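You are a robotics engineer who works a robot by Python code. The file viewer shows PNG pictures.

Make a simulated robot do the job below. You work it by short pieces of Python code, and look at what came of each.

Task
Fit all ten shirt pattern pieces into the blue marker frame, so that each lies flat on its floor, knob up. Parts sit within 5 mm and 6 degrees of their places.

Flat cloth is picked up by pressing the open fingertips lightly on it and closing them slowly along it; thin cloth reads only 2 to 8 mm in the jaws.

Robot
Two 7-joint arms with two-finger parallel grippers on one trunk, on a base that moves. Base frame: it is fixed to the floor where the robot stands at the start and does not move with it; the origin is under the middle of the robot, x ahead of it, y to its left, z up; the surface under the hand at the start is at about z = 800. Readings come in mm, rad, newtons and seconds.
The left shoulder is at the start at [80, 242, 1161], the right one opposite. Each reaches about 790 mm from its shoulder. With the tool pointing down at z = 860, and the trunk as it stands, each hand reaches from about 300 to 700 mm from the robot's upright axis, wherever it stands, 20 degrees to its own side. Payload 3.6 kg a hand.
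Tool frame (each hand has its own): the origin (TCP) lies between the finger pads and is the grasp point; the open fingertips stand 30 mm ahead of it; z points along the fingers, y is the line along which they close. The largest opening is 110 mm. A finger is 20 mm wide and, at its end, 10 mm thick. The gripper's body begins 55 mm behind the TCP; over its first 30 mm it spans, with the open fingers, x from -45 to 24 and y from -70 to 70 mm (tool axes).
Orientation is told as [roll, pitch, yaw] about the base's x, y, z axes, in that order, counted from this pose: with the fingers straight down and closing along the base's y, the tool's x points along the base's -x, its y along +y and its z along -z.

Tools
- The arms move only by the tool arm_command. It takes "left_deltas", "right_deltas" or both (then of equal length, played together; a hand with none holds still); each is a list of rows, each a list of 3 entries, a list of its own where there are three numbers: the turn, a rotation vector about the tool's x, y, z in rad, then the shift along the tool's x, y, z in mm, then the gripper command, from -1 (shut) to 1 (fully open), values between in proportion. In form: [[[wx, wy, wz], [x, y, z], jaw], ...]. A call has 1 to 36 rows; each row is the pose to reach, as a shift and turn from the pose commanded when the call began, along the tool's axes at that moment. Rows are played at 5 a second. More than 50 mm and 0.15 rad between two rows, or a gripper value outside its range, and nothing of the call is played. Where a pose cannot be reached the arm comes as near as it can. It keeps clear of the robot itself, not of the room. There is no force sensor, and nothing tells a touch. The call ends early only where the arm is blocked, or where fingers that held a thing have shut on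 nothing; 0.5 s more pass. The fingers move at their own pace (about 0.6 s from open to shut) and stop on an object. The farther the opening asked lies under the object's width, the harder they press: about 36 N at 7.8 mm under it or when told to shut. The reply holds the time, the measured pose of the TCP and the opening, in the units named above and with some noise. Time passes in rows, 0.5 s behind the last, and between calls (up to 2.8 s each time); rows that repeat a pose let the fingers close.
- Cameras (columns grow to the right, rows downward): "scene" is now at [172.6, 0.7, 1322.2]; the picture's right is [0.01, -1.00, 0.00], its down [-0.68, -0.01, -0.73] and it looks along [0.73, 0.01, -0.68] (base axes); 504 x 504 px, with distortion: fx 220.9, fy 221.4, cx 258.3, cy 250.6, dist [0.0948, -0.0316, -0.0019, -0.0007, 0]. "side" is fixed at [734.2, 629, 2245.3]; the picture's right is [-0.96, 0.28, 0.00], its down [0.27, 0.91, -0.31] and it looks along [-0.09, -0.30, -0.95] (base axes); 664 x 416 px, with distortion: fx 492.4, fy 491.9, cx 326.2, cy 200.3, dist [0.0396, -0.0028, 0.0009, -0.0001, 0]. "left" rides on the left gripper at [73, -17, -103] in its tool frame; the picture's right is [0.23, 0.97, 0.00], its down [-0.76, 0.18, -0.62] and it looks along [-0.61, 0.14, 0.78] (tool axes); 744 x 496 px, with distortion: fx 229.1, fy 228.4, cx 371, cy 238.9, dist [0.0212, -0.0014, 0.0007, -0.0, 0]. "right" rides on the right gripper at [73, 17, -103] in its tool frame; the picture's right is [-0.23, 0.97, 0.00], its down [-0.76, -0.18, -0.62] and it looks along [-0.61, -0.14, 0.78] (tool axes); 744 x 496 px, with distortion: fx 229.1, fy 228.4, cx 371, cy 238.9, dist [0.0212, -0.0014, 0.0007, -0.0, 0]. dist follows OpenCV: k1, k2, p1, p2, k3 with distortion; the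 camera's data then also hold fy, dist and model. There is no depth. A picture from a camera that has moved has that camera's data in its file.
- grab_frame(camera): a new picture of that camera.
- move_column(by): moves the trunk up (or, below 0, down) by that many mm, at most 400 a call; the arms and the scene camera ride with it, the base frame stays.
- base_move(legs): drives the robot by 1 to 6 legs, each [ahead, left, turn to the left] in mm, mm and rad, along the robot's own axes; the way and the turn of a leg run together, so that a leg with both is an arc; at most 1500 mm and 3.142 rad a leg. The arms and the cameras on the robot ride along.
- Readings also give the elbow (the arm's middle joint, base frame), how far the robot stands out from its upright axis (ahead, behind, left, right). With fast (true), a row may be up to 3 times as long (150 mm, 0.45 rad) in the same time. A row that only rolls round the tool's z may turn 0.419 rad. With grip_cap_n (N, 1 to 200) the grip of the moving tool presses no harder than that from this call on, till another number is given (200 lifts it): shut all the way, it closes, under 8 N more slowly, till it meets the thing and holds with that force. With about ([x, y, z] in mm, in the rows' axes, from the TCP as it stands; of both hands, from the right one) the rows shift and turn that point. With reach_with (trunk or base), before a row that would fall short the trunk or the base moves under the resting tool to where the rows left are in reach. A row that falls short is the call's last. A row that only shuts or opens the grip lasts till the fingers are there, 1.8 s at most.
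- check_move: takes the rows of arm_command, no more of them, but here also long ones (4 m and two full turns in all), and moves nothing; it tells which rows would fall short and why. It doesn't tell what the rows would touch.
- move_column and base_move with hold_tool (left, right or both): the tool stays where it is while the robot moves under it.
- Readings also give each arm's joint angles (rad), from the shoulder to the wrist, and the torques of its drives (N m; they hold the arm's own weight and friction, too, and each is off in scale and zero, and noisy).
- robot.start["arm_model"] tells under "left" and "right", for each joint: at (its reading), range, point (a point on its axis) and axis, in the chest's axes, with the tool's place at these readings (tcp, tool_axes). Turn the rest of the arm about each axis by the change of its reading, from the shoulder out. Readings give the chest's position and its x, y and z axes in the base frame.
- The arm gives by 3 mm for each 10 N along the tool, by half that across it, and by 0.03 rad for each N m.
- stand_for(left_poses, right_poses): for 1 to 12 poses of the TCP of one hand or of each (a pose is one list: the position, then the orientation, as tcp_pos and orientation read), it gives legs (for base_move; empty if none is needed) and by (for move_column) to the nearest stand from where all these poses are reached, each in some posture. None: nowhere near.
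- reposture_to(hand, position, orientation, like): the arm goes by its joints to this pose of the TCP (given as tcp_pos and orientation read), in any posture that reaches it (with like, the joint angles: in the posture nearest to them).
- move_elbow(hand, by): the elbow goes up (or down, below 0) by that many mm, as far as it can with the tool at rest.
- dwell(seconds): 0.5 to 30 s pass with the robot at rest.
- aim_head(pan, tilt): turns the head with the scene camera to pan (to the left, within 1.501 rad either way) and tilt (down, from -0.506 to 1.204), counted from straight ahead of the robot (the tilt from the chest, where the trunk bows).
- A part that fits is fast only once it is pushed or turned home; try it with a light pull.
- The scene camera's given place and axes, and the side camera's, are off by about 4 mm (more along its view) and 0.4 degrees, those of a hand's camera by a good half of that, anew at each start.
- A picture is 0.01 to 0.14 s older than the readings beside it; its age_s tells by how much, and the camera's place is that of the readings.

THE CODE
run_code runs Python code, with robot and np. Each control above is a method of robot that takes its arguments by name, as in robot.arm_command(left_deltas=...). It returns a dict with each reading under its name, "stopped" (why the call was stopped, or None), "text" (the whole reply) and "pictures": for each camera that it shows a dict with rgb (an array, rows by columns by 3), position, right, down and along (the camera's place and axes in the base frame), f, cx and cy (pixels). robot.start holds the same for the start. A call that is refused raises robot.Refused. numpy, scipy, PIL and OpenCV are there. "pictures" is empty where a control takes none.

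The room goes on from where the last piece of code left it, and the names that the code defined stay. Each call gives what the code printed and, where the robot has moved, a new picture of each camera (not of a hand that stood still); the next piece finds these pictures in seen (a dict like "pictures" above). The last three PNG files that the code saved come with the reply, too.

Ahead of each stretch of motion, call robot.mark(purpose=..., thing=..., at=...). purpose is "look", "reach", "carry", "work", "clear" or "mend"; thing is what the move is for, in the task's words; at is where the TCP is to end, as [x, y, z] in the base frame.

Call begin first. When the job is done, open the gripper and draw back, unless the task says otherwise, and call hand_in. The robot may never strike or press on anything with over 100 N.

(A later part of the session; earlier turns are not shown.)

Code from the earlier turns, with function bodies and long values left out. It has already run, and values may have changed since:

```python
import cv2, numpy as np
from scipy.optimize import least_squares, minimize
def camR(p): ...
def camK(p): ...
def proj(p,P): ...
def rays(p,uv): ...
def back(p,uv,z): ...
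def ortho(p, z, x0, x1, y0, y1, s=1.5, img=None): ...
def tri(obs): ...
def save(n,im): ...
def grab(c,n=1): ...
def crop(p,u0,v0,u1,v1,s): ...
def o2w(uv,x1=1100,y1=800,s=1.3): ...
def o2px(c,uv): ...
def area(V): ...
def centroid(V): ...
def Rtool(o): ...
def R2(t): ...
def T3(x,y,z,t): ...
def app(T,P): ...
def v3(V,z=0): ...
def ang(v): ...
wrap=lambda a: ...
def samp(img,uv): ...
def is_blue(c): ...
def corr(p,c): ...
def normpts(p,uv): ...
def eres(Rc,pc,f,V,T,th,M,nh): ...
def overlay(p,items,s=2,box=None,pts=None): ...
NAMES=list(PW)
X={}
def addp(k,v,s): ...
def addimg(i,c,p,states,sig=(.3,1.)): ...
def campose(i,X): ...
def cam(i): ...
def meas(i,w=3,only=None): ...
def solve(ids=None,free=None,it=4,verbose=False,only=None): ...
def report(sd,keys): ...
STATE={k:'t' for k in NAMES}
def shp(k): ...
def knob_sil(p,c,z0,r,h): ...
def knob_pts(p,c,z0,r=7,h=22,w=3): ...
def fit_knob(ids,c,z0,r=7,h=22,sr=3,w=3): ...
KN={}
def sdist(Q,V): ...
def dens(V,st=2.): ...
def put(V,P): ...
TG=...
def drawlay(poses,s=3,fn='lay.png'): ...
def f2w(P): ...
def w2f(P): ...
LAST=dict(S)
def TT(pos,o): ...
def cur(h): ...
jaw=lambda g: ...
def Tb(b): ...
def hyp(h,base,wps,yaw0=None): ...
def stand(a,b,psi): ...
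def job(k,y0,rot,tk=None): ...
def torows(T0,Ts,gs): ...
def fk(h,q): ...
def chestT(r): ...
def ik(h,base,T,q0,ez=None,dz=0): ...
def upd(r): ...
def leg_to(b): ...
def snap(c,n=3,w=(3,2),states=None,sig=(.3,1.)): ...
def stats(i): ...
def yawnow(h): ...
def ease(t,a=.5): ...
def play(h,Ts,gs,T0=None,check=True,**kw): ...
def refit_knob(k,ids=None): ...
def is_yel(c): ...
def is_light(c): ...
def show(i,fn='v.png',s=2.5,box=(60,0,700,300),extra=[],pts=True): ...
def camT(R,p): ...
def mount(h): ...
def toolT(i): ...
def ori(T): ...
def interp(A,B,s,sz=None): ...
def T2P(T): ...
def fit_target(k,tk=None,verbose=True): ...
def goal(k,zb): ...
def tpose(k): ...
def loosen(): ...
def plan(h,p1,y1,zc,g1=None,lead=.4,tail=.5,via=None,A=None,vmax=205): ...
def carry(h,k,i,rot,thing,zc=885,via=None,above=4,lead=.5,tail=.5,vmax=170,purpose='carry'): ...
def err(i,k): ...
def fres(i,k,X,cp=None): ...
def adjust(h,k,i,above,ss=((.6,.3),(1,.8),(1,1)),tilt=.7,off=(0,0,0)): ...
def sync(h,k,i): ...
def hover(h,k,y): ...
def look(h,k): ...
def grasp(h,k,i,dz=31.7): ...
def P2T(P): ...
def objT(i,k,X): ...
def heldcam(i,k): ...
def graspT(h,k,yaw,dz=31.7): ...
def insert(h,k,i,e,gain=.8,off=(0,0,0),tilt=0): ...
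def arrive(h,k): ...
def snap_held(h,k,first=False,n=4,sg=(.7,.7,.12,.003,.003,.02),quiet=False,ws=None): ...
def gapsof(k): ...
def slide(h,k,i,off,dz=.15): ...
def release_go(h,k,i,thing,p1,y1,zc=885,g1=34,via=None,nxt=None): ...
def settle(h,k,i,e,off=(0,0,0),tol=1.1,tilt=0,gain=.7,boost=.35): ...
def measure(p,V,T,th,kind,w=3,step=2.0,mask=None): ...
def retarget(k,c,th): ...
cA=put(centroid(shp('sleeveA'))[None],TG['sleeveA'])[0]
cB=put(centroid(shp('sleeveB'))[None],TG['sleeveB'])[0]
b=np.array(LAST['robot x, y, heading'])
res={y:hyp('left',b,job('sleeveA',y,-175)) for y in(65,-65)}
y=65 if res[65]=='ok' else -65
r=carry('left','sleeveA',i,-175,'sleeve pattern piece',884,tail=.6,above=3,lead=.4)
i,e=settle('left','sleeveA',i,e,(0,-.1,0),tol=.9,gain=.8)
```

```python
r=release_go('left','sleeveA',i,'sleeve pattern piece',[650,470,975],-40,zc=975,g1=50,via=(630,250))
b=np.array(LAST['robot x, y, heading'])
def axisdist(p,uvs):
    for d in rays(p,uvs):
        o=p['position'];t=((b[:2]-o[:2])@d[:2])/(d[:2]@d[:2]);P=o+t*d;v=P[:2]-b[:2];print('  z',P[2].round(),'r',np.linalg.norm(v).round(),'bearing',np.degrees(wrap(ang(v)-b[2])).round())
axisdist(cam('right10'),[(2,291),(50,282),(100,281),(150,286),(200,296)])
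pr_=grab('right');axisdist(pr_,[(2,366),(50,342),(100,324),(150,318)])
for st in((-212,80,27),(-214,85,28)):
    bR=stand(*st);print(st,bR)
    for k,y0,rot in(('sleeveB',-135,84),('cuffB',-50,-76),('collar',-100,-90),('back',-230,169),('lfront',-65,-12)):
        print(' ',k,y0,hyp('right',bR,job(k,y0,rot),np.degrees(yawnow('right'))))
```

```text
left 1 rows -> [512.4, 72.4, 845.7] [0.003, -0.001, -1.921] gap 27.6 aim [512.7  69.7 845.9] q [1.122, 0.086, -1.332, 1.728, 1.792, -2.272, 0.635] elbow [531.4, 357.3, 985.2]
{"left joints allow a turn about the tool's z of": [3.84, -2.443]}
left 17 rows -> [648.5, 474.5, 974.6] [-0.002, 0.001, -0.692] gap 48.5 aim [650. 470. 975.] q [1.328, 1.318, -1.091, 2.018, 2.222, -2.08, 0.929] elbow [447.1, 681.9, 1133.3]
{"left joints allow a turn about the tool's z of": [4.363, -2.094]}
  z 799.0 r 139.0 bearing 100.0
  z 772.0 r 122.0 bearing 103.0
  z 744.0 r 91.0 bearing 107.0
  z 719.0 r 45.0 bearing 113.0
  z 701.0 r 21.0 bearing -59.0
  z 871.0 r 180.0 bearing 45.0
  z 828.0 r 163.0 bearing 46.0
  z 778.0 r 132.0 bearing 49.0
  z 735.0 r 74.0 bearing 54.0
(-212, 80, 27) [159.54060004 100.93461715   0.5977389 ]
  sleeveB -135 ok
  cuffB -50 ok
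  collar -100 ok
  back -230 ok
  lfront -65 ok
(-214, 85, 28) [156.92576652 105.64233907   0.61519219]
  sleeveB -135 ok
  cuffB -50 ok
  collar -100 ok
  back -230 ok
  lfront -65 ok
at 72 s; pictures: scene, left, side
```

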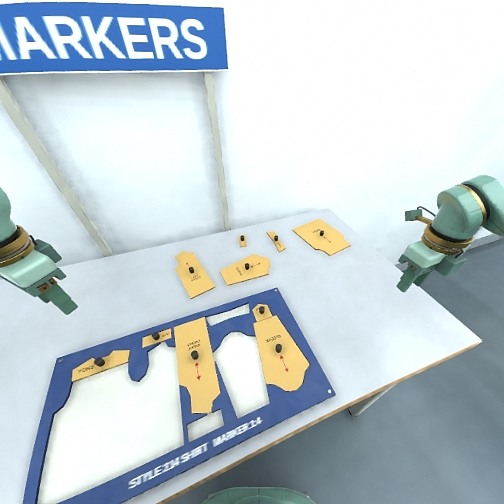

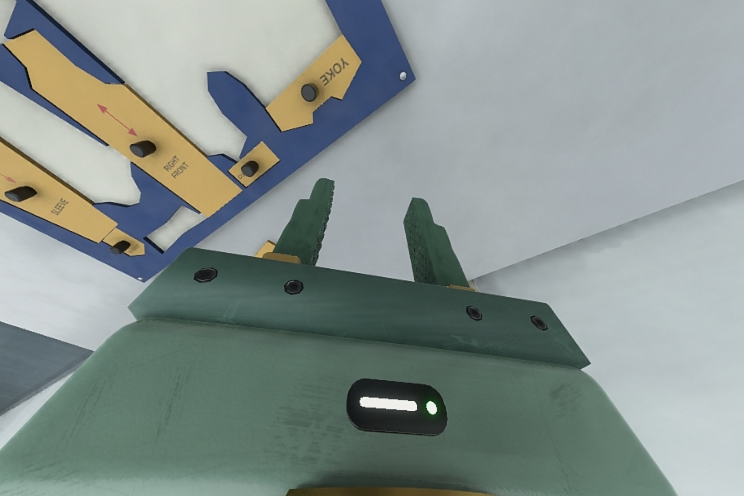

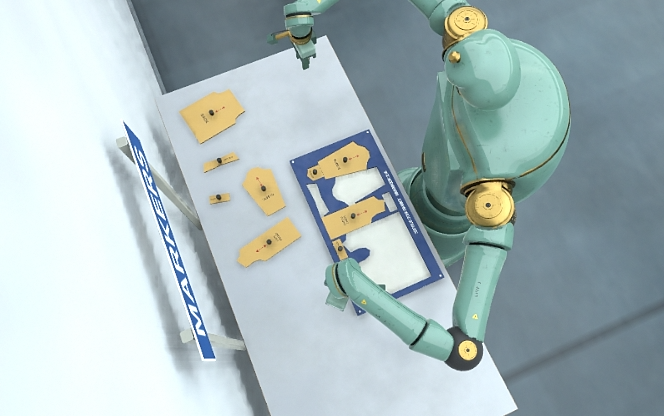

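```python
j=snap('left',sig=(.6,1.3));solve([j],lambda q:q=='i_'+j or q.endswith('_f'),3);meas(j,2)
bR=stand(-212,82,27.5);refit_knob('sleeveB')
robot.mark(purpose='reach',thing='sleeve pattern piece',at=[*map(float,KN['sleeveB']),838.])
r=upd(robot.base_move(legs=[leg_to(bR)]));print(bR,r['robot x, y, heading'],r['right_tcp_pos'],r['right_orientation'],r['left_tcp_pos'])
assert not r['stopped']
print(yawnow('right'),yawnow('left'))
Ts,gs=plan('right',hover('right','sleeveB',-140),np.radians(-140),LAST['right_tcp_pos'][2],38,tail=0)
r=play('right',Ts,gs)
i=look('right','sleeveB');show(i,box=(200,0,600,300),s=3.5)
```

```text
knob sleeveB [780.08  89.05   6.64  16.91] 12 0.38
[159.28827426 102.91863623   0.60646554] [163.2, 108.0, 0.585] [776.5, 96.6, 925.4] [-0.001, -0.004, -2.139] [300.8, 657.0, 975.3]
-2.139 0.13600000000000012
right 7 rows -> [779.9, 88.3, 871.4] [0.003, -0.001, -2.447] gap 37.5 aim [780.4  88.7 871.9] q [1.457, 1.037, -1.503, 1.637, -2.241, 1.688, -0.012] elbow [647.5, -163.3, 1114.9]
{"right joints allow a turn about the tool's z of": [3.316, -3.142]}
right37 [ 0.04  0.47  0.3   0.19 -1.68  0.54] {'frame': (274, 0.07), 'outer': (104, 0.05), 'cuffA': (15, 0.17), 'lfront': (212, 0.05), 'sleeveB': (168, 0.07), 'cuffB': (26, 0.04), 'collar': (243, 0.05), 'back': (174, 0.07), 'rfront': (56, 0.12)}
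knob sleeveB [779.98  89.18   6.6   17.1 ] 13 0.43
sleeveB [[-82.38, 33.35], [-81.48, -29.64], [49.72, -47.46], [58.37, -29.6], [75.0, -14.42], [80.57, 4.09], [74.58, 22.65], [57.44, 37.33], [48.04, 54.98]] knob [-1.0185842   3.35772785] [-1.29026762  3.0305597 ]
target sleeveB [  82.1669 -344.9576   -0.0192    0.7024] min gap 0.6
placed sleeveA [ 0.818   0.4332 -0.0025]
placed cuffA [-0.5889  0.487   0.0019]
placed yoke [0.7712 0.7222 0.0013]
placed pocket [0.5929 0.6459 0.0018]
placed rfront [0.0593 1.0626 0.0014]
at 76 s; pictures: scene, right, left, side, v.png
```

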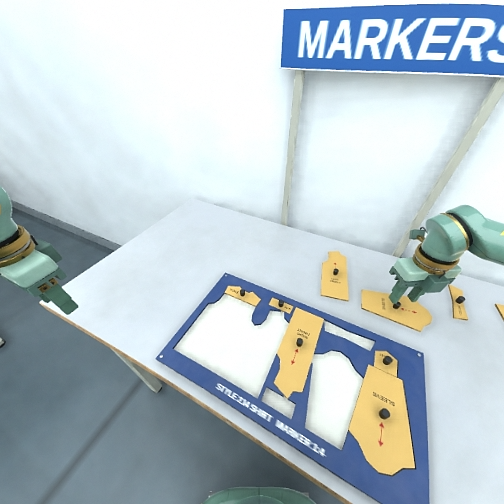

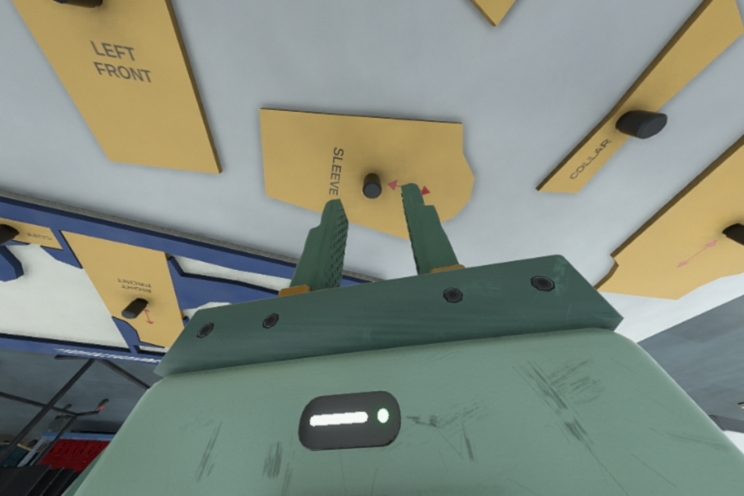

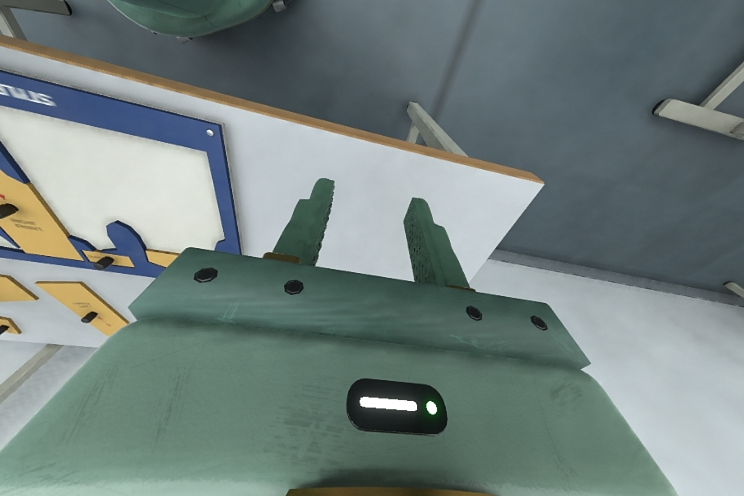

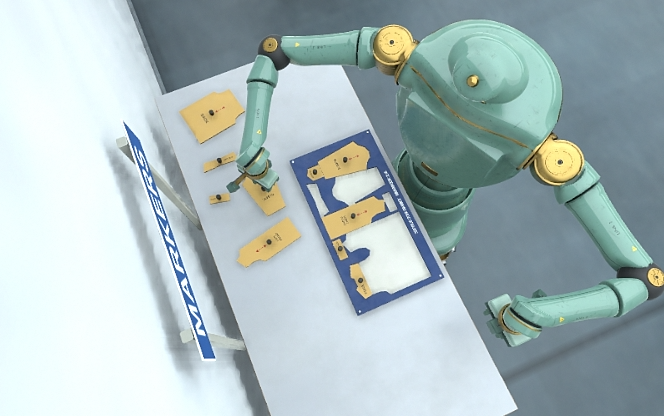

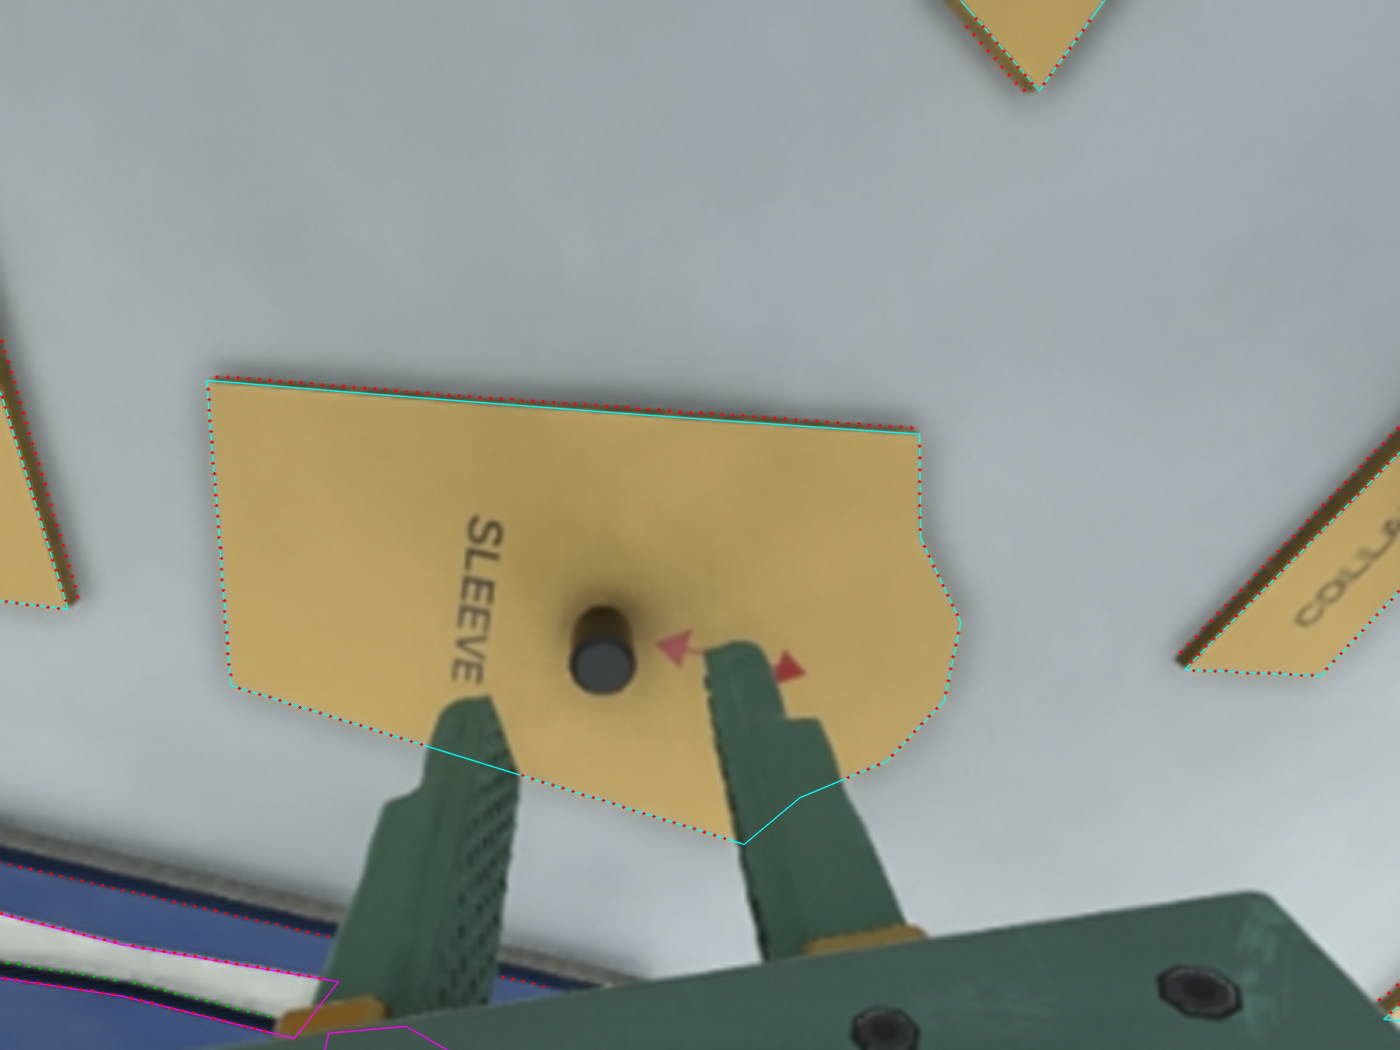

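```python
i=grasp('right','sleeveB',i,31.5)
r=carry('right','sleeveB',i,83,'sleeve pattern piece',882,tail=.5,above=4,lead=.4)
if not r['stopped']: i,e=arrive('right','sleeveB');gapsof('sleeveB');print(T2P(objT(i,'sleeveB',X)[0]))
```

```text
right 5 rows -> [781.3, 88.8, 838.0] [0.003, 0.001, -2.447] gap 12.6 aim [780.2  88.9 837.4] q [1.388, 1.009, -1.503, 1.59, -2.244, 1.606, 0.01] elbow [651.5, -156.7, 1095.9]
{"right joints allow a turn about the tool's z of": [3.316, -3.142]}
right38 [0.33 0.16 0.39 0.1  0.09 0.35] {'frame': (189, 0.09), 'outer': (93, 0.06), 'lfront': (210, 0.05), 'cuffB': (21, 0.05), 'collar': (206, 0.06), 'back': (133, 0.07), 'rfront': (63, 0.15), 'sleeveB': (192, 0.06)}
shift in hand [0.249 0.193 0.24  0.002 0.001 0.002] knob in tool [-0.11 -0.04 32.21]
right 19 rows -> [498.9, 159.3, 857.7] [0.001, 0.003, -1.001] gap 12.6 aim [499.3 158.7 856.1] q [1.473, 0.74, -1.773, 2.388, -2.529, 1.756, -0.405] elbow [662.8, -74.4, 1091.1]
{"right joints allow a turn about the tool's z of": [3.665, -3.142]}
right39 [-0.54 -0.36 -1.1   0.32 -0.08 -0.05] {'frame': (190, 0.12), 'outer': (187, 0.07), 'sleeveA': (14, 0.26), 'lfront': (106, 0.06), 'cuffB': (32, 0.1), 'rfront': (184, 0.12), 'sleeveB': (93, 0.1)}
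shift in hand [0.021 0.088 0.206 0.    0.    0.001] knob in tool [-0.1   0.01 32.04]
target sleeveB [  82.1556 -345.001    -0.0194    0.6639] min gap 0.59
ERR sleeveB [ 0.0325 -0.2859  0.0011] underside above rim 4.86 5.42 gaps {'frame': 0.25, 'sleeveA': 0.09, 'rfront': 1.56}
[[0.63, 0.66, 0.69], [0.67, 34.69, 13.78], [0.61, 0.61, 0.6], [0.66, 0.68, 0.7], [0.66, 0.66, 0.66], [0.68, 0.64, 0.6], [0.65, 0.68, 0.71], [0.68, 0.71, 0.73], [8.08, 0.66, 0.65]]
[500.84444886 155.07507401 824.97312581   0.00083763   0.00330056   0.11216151]
at 82 s; pictures: scene, right, side, v.png
```

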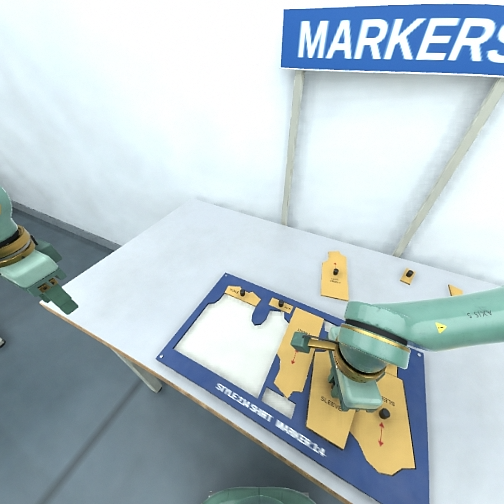

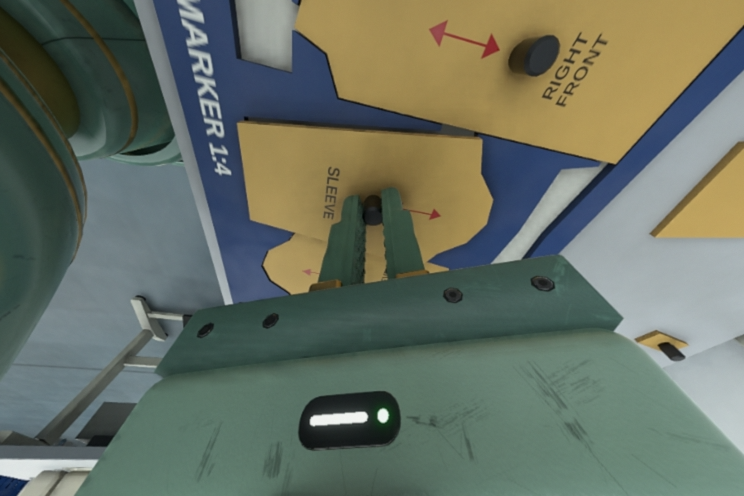

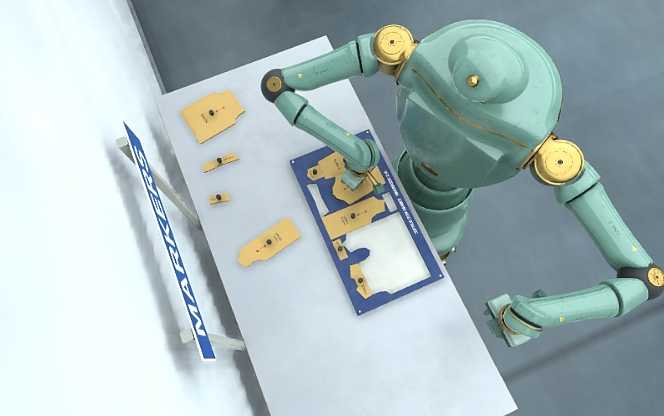

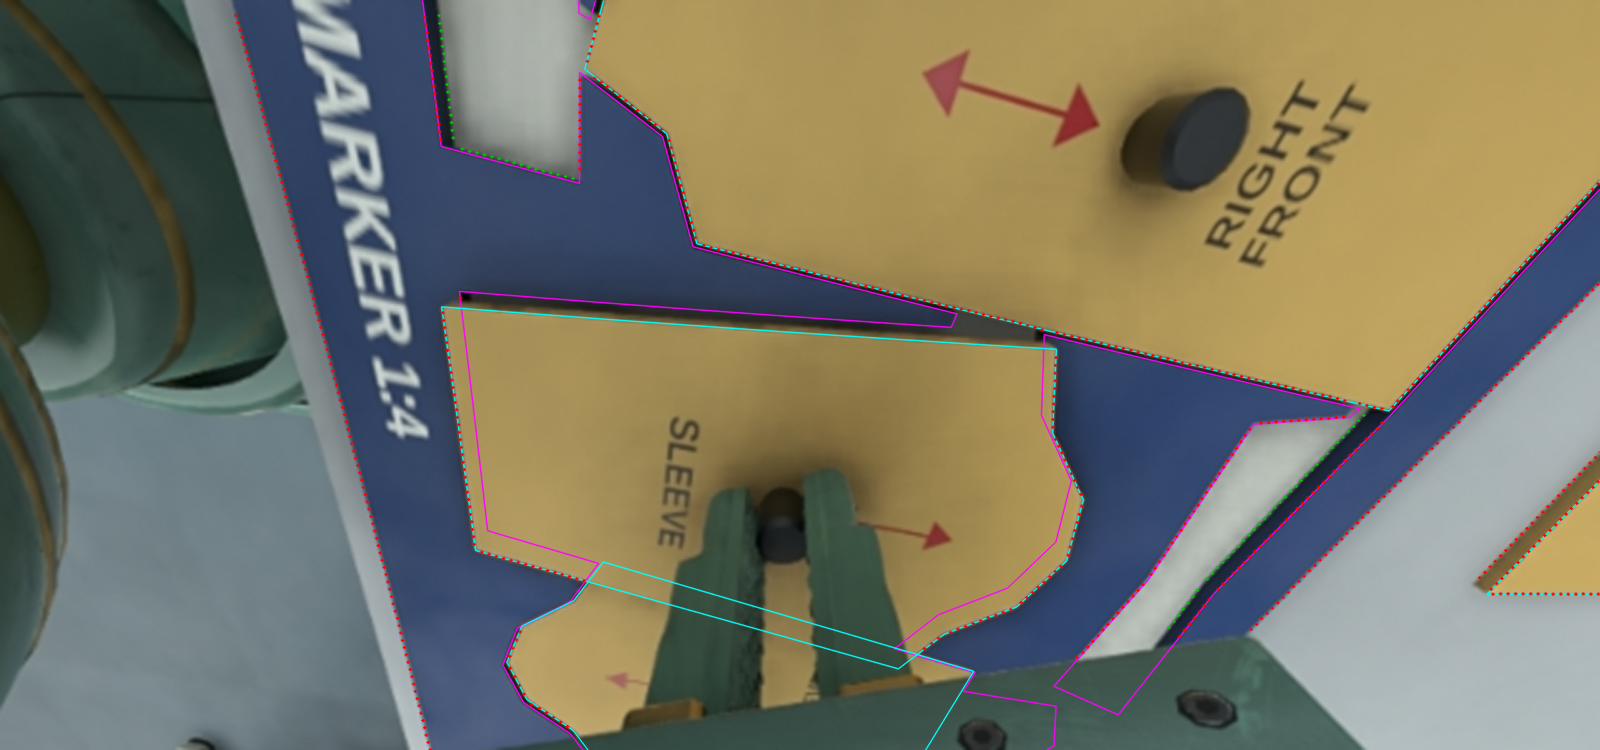

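```python
def pairgap(k,F,o,Fo): return -max(sdist(put(dens(shp(k),1),F),put(shp(o),Fo)).max(),sdist(put(shp(o),Fo),put(shp(k),F)).max())
for k in NAMES:
    if k not in('lfront',): fit_target(k,verbose=False)
for a_,b_ in(('sleeveA','sleeveB'),('rfront','sleeveB'),('sleeveA','pocket'),('back','yoke'),('rfront','collar'),('rfront','cuffB')): print(a_,b_,round(pairgap(a_,TG[a_],b_,TG[b_]),2))
for o in NAMES:
    if STATE[o]=='f': print('placed',o,(w2f(tpose(o))-TG[o]).round(4))
def bestoff(k):
    Q=dens(shp(k),2);FV=dens(shp('frame'),50);obs=[put(shp(o),w2f(tpose(o))) for o in NAMES if o!=k and STATE[o]=='f']
    def g(x):
        F=TG[k]+x*[1,1,.01];q=put(Q,F);V=put(shp(k),F)
        return min([sdist(q,shp('frame')).min(),-sdist(FV,V).max()]+[min(-sdist(q,O).max(),-sdist(O,V).max()) for O in obs])-.05*x@x
    s=minimize(lambda x:-g(x),np.zeros(3),method='Nelder-Mead',options=dict(initial_simplex=np.r_[np.zeros((1,3)),.3*np.eye(3)],xatol=.01,fatol=.003));print('best',s.x.round(2),'gap',round(-s.fun,2));return s.x*[1,1,.01]
off=bestoff('sleeveB')
```

```text
sleeveA sleeveB 0.95
rfront sleeveB 1.18
sleeveA pocket 0.98
back yoke 0.77
rfront collar 1.19
rfront cuffB 1.17
placed sleeveA [ 0.4592  0.4018 -0.0011]
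placed cuffA [-0.6443  0.2597  0.0028]
placed yoke [0.3779 0.6777 0.0011]
placed pocket [0.4898 0.4863 0.0008]
placed rfront [0.2757 0.1427 0.0008]
best [0.02 0.12 0.01] gap 0.54
at 82 s; pictures: none, as the robot has not moved
```

```python
e=err(i,'sleeveB');i,e=settle('right','sleeveB',i,e,off,tol=.9,gain=.8)
```

```text
ERR sleeveB [ 0.0325 -0.2859  0.0011] underside above rim 4.86 5.42 gaps {'frame': 0.25, 'sleeveA': 0.09, 'rfront': 1.56}
right 2 rows -> [501.4, 158.4, 852.7] [0.001, 0.002, -1.001] gap 12.6 aim [499.3 158.9 852.9] q [1.464, 0.738, -1.778, 2.379, -2.538, 1.747, -0.405] elbow [664.4, -75.2, 1086.8]
{"right joints allow a turn about the tool's z of": [3.665, -3.142]}
shift in hand [ 0.002  0.011  0.055 -0.     0.    -0.   ] knob in tool [-0.13 -0.09 32.01]
ERR sleeveB [0.4931 0.1116 0.0008] underside above rim 0.67 1.16 gaps {'frame': 0.08, 'sleeveA': 0.57, 'rfront': 1.17}
right 4 rows -> [500.1, 159.1, 846.1] [0.001, 0.002, -1.001] gap 12.6 aim [499.5 158.8 846. ] q [1.45, 0.733, -1.787, 2.367, -2.552, 1.738, -0.401] elbow [662.7, -75.1, 1087.4]
{"right joints allow a turn about the tool's z of": [3.665, -3.142]}
right41 [-0.34  0.35  0.56  0.7   0.38  0.11] {'frame': (180, 0.08), 'outer': (182, 0.06), 'sleeveA': (11, 0.12), 'lfront': (88, 0.04), 'cuffB': (32, 0.08), 'rfront': (178, 0.07), 'sleeveB': (93, 0.05)}
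shift in hand [-0.032  0.001 -0.01   0.001  0.     0.   ] knob in tool [-0.08 -0.13 32.  ]
ERR sleeveB [0.2024 0.8718 0.0007] underside above rim -5.73 -5.22 gaps {'frame': -0.19, 'sleeveA': 1.28, 'rfront': 0.42}
[10.3, 1.54, 5.46, 2.28, -0.03, -0.12, 0.0]
at 84 s; pictures: scene, right, side, v.png
```

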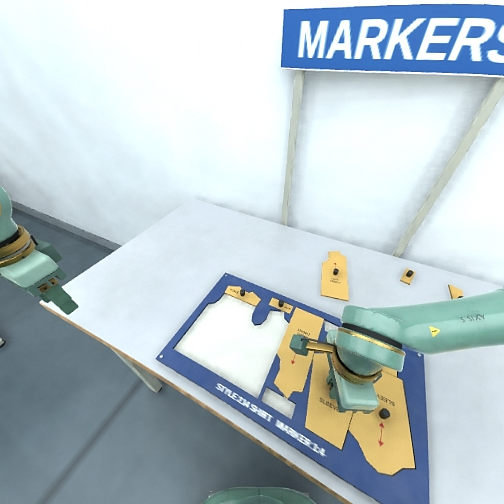

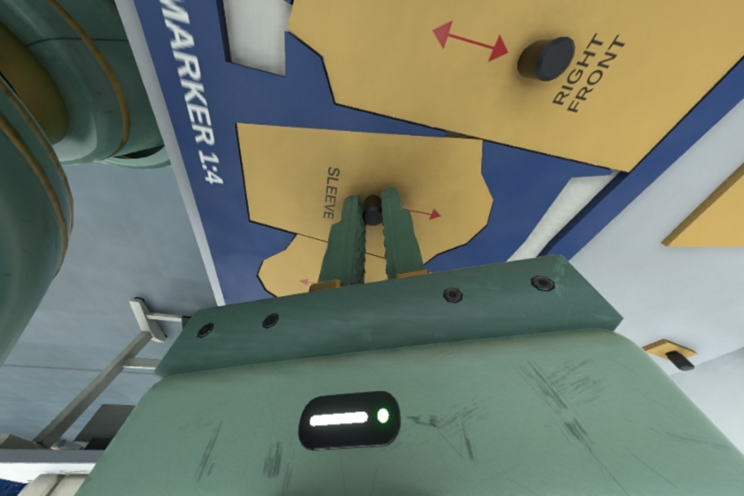

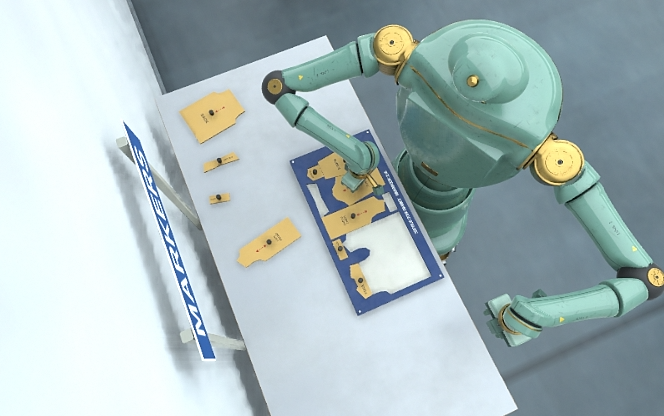

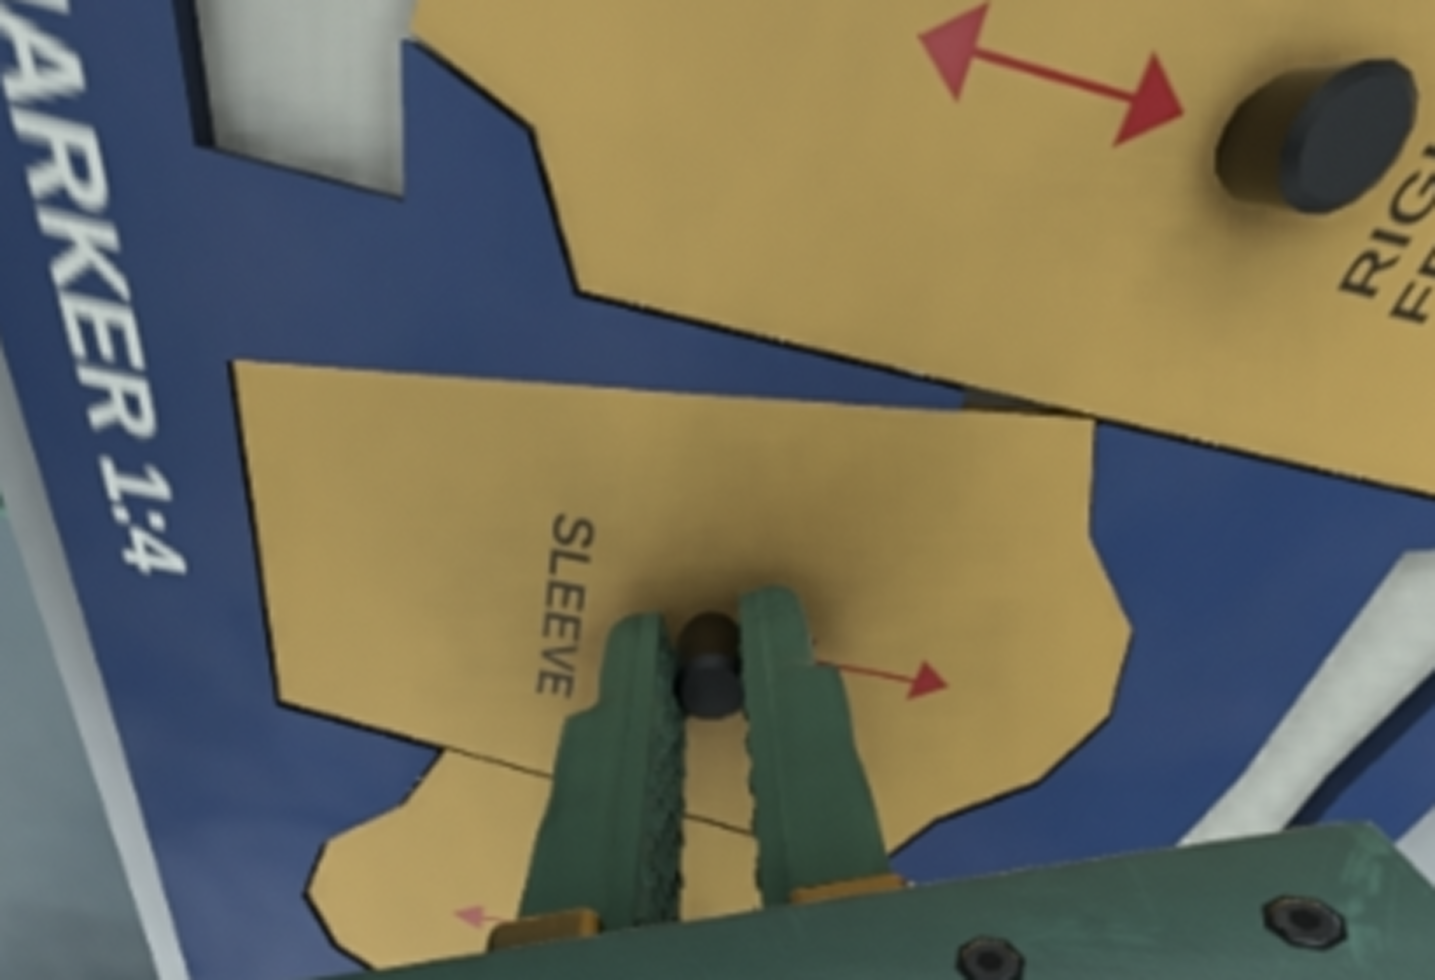

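```python
b=np.array(LAST['robot x, y, heading']);refit_knob('cuffB');t_=hyp('right',b,job('cuffB',-80,-76),np.degrees(yawnow('right')));print(t_);assert t_=='ok'
r=release_go('right','sleeveB',i,'sleeve pattern piece',hover('right','cuffB',-80),-80,zc=882,g1=38,nxt='cuff pattern piece')
i=look('right','cuffB');show(i,box=(200,0,600,300),s=3)
```

```text
knob cuffB [918.61  78.41   6.27  17.61] 8 0.24
ok
right 1 rows -> [499.6, 158.9, 845.7] [0.001, 0.002, -1.001] gap 27.7 aim [499.6 159.5 846.4] q [1.45, 0.733, -1.789, 2.368, -2.553, 1.738, -0.4] elbow [663.5, -74.3, 1084.7]
{"right joints allow a turn about the tool's z of": [3.665, -3.142]}
right 17 rows -> [919.9, 76.8, 871.9] [0.001, 0.003, -1.396] gap 36.7 aim [919.   78.5 871.9] q [1.587, 0.703, -1.656, 0.726, -1.993, 1.623, -1.623] elbow [671.8, -58.6, 1120.3]
{"right joints allow a turn about the tool's z of": [4.712, -1.396]}
right42 [-1.01 -0.22  0.23  0.31 -0.15 -1.26] {'outer': (83, 0.05), 'cuffB': (55, 0.08), 'collar': (41, 0.09)}
knob cuffB [918.34  78.36   6.31  17.8 ] 9 0.27
cuffB [[13.55, 28.7], [-11.23, 28.16], [-9.55, -32.66], [15.23, -32.41]] knob [ 2.00901719 -2.38640863] [ 2.00855757 -2.05216874]
target cuffB [  11.1642 -250.5804   -0.0319    0.7274] min gap 0.39
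placed sleeveA [0.3834 0.3789 0.0005]
placed cuffA [-0.6638  0.2727  0.0028]
placed yoke [0.389  0.6908 0.0011]
placed sleeveB [0.2024 0.8718 0.0007]
placed pocket [0.48   0.5455 0.0009]
placed rfront [0.325  0.1285 0.001 ]
at 88 s; pictures: scene, right, side, v.png
```

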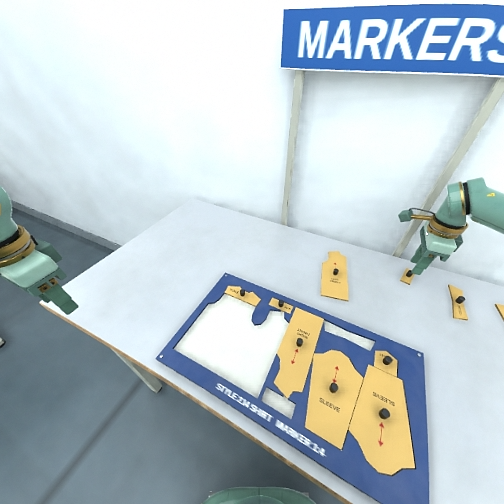

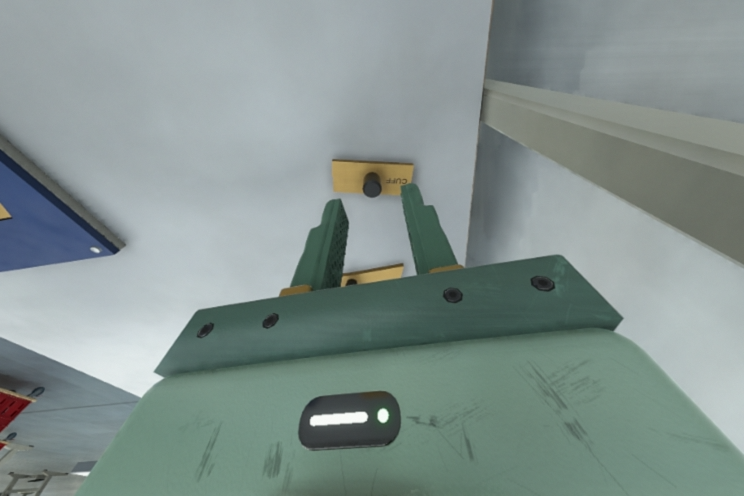

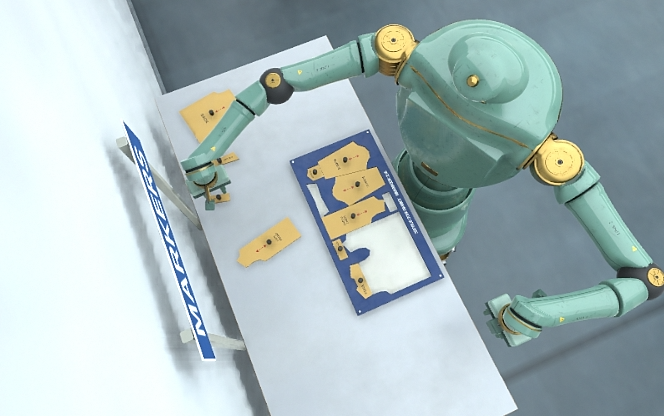

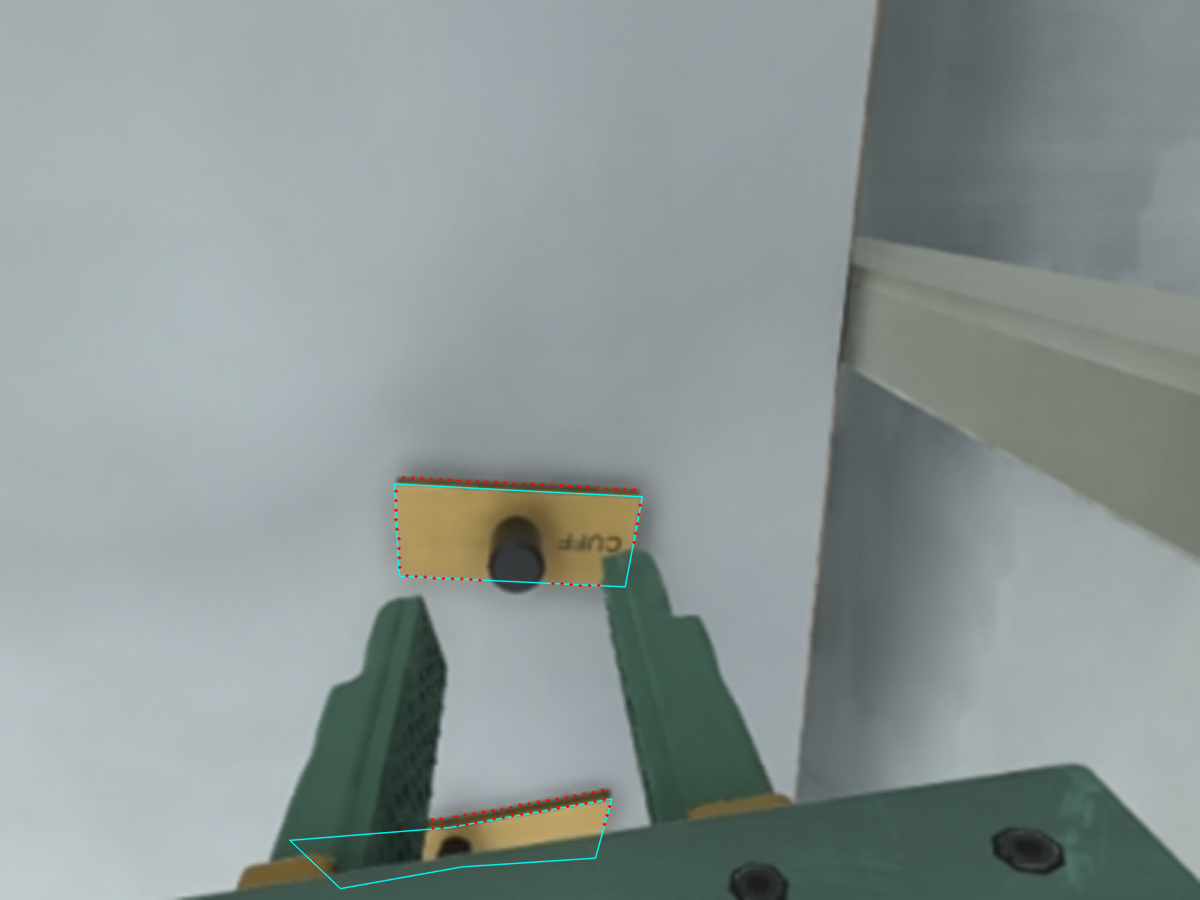

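```python
print('post',back(cam(i),[(484,80),(483,90),(481,121)],801))
i=grasp('right','cuffB',i,31.5)
r=carry('right','cuffB',i,-77,'cuff pattern piece',884,tail=.4,above=3.5,lead=.4)
if not r['stopped']: i,e=arrive('right','cuffB');gapsof('cuffB');off=bestoff('cuffB')
```

```text
post [[990.42121033 136.32335246 801.        ]
 [991.1354282  131.14785536 801.        ]
 [994.29696312 113.37221414 801.        ]]
right 5 rows -> [919.3, 78.1, 837.6] [0.0, 0.002, -1.397] gap 12.3 aim [918.8  78.4 837.4] q [1.513, 0.651, -1.637, 0.632, -1.967, 1.555, -1.639] elbow [668.6, -44.9, 1099.7]
{"right joints allow a turn about the tool's z of": [4.712, -1.396]}
right43 [-0.06  0.13 -0.1  -0.04 -0.15 -0.31] {'outer': (52, 0.05), 'cuffB': (63, 0.07)}
shift in hand [-0.342 -0.024 -0.009 -0.     0.    -0.002] knob in tool [-0.33 -0.28 31.1 ]
right 23 rows -> [420.0, 237.4, 853.9] [0.002, -0.003, -2.731] gap 12.3 aim [420.7 237.4 854.4] q [1.41, 0.323, -1.73, 2.229, -2.583, 1.895, 1.499] elbow [638.6, 47.6, 1062.0]
{"right joints allow a turn about the tool's z of": [1.745, -3.142]}
right44 [ 1.2  -0.39  0.52 -0.12 -1.53 -0.55] {'frame': (263, 0.07), 'outer': (221, 0.07), 'sleeveA': (49, 0.14), 'sleeveB': (44, 0.16), 'rfront': (132, 0.12), 'cuffB': (23, 0.17)}
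shift in hand [-0.062  0.047  0.032 -0.     0.     0.002] knob in tool [-0.35 -0.3  31.05]
target cuffB [  11.1922 -250.479    -0.0316    0.7194] min gap 0.47
ERR cuffB [-0.2789 -0.7651  0.0039] underside above rim 3.28 3.57 gaps {'frame': -0.19, 'rfront': 1.75}
[[0.62, 0.55, 0.48], [0.76, 0.77, 0.78], [0.6, 0.57, 0.53], [0.76, 0.79, 0.75]]
best [-0.04 -0.03  0.36] gap 0.53
at 95 s; pictures: scene, right, side, v.png
```

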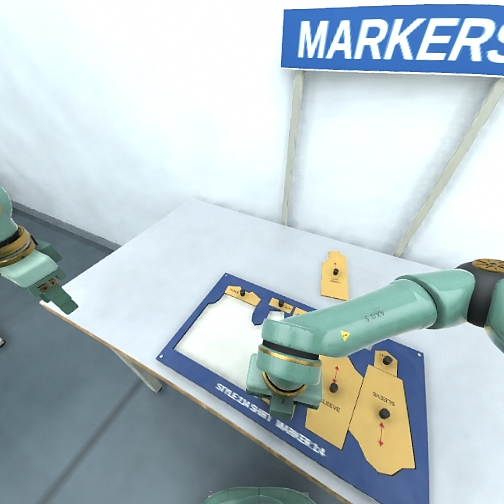

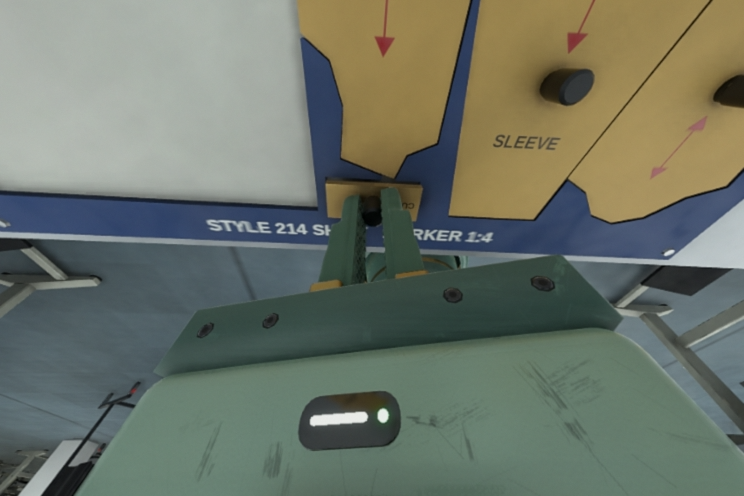

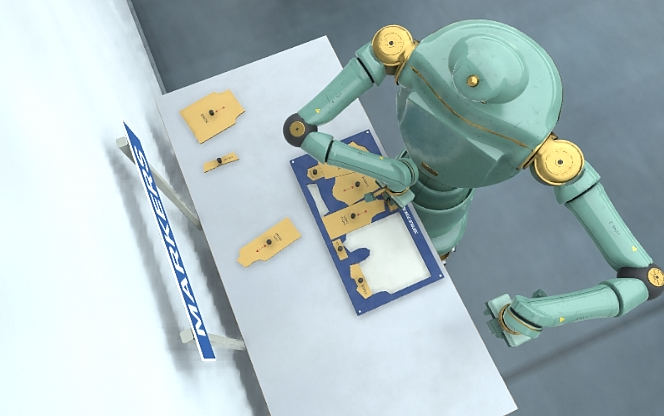

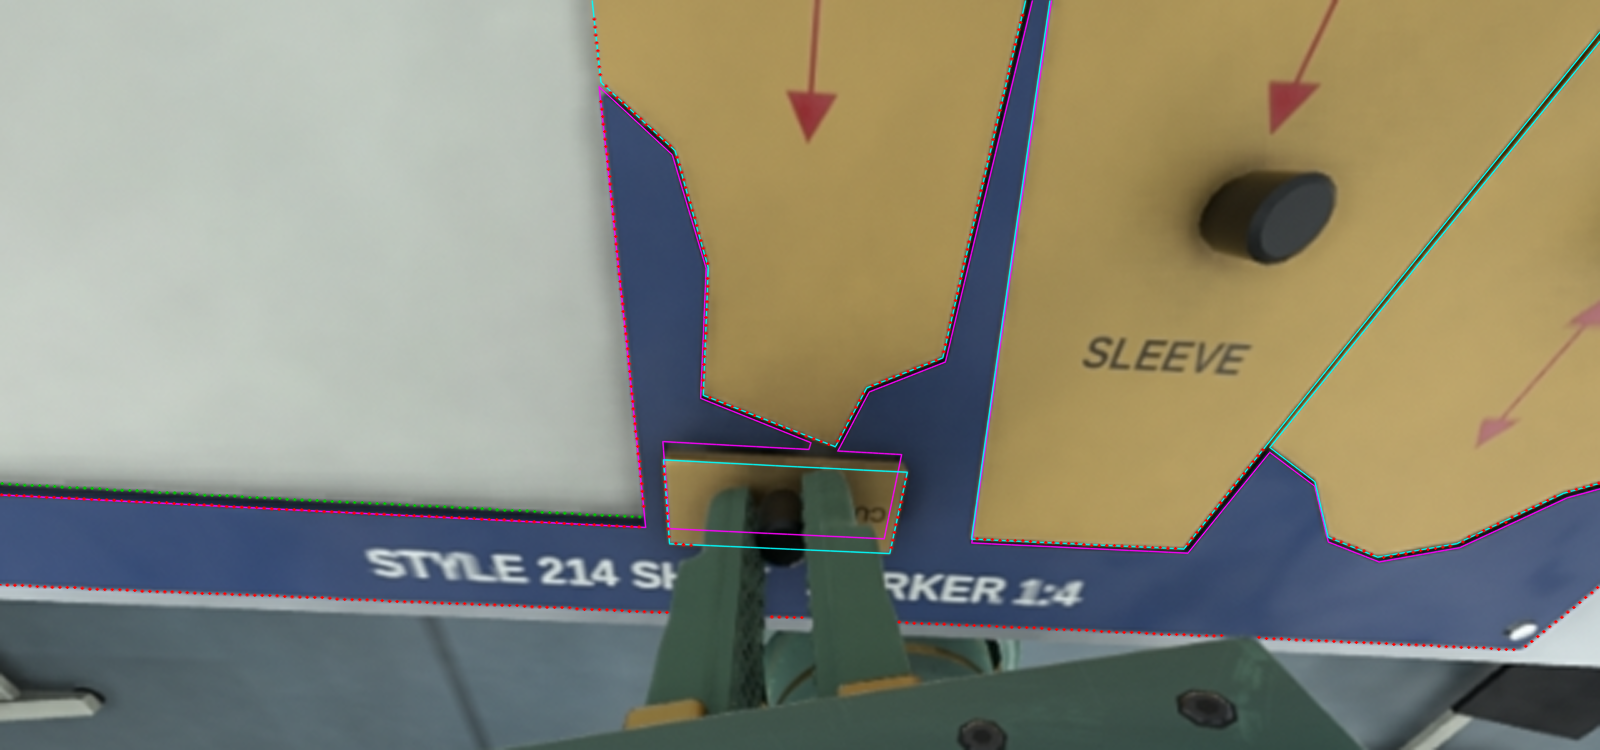

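```python
i,e=settle('right','cuffB',i,e,(0.05,-.1,.002),tol=.9,gain=.7,boost=.1)
```

```text
right 2 rows -> [419.9, 238.4, 851.8] [0.002, -0.003, -2.731] gap 12.3 aim [420.9 237.6 851.9] q [1.407, 0.323, -1.731, 2.224, -2.585, 1.892, 1.496] elbow [638.7, 48.2, 1056.4]
{"right joints allow a turn about the tool's z of": [1.745, -3.142]}
shift in hand [-0.03   0.005  0.022 -0.     0.     0.   ] knob in tool [-0.32 -0.26 31.  ]
ERR cuffB [ 0.2225 -0.1988  0.0048] underside above rim 1.34 1.64 gaps {'frame': 0.36, 'rfront': 1.24}
right 4 rows -> [420.2, 239.2, 845.1] [-0.002, 0.0, -2.737] gap 12.3 aim [420.9 237.5 845. ] q [1.391, 0.323, -1.744, 2.213, -2.606, 1.88, 1.506] elbow [636.6, 46.4, 1051.9]
{"right joints allow a turn about the tool's z of": [1.745, -5.411]}
right46 [0.46 0.14 0.13 0.03 0.23 1.86] {'frame': (264, 0.07), 'outer': (200, 0.07), 'sleeveA': (43, 0.15), 'sleeveB': (47, 0.04), 'rfront': (134, 0.07), 'cuffB': (20, 0.04)}
shift in hand [-0.06  -0.039 -0.001  0.001  0.002 -0.001] knob in tool [-0.41 -0.18 31.03]
ERR cuffB [-0.2786  0.0943 -0.0042] underside above rim -6.25 -6.07 gaps {'frame': 0.33, 'rfront': 1.88}
[10.26, -0.52, 4.01, 2.34, 0.26, 0.26, -0.07]
at 98 s; pictures: scene, right, side, v.png
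```

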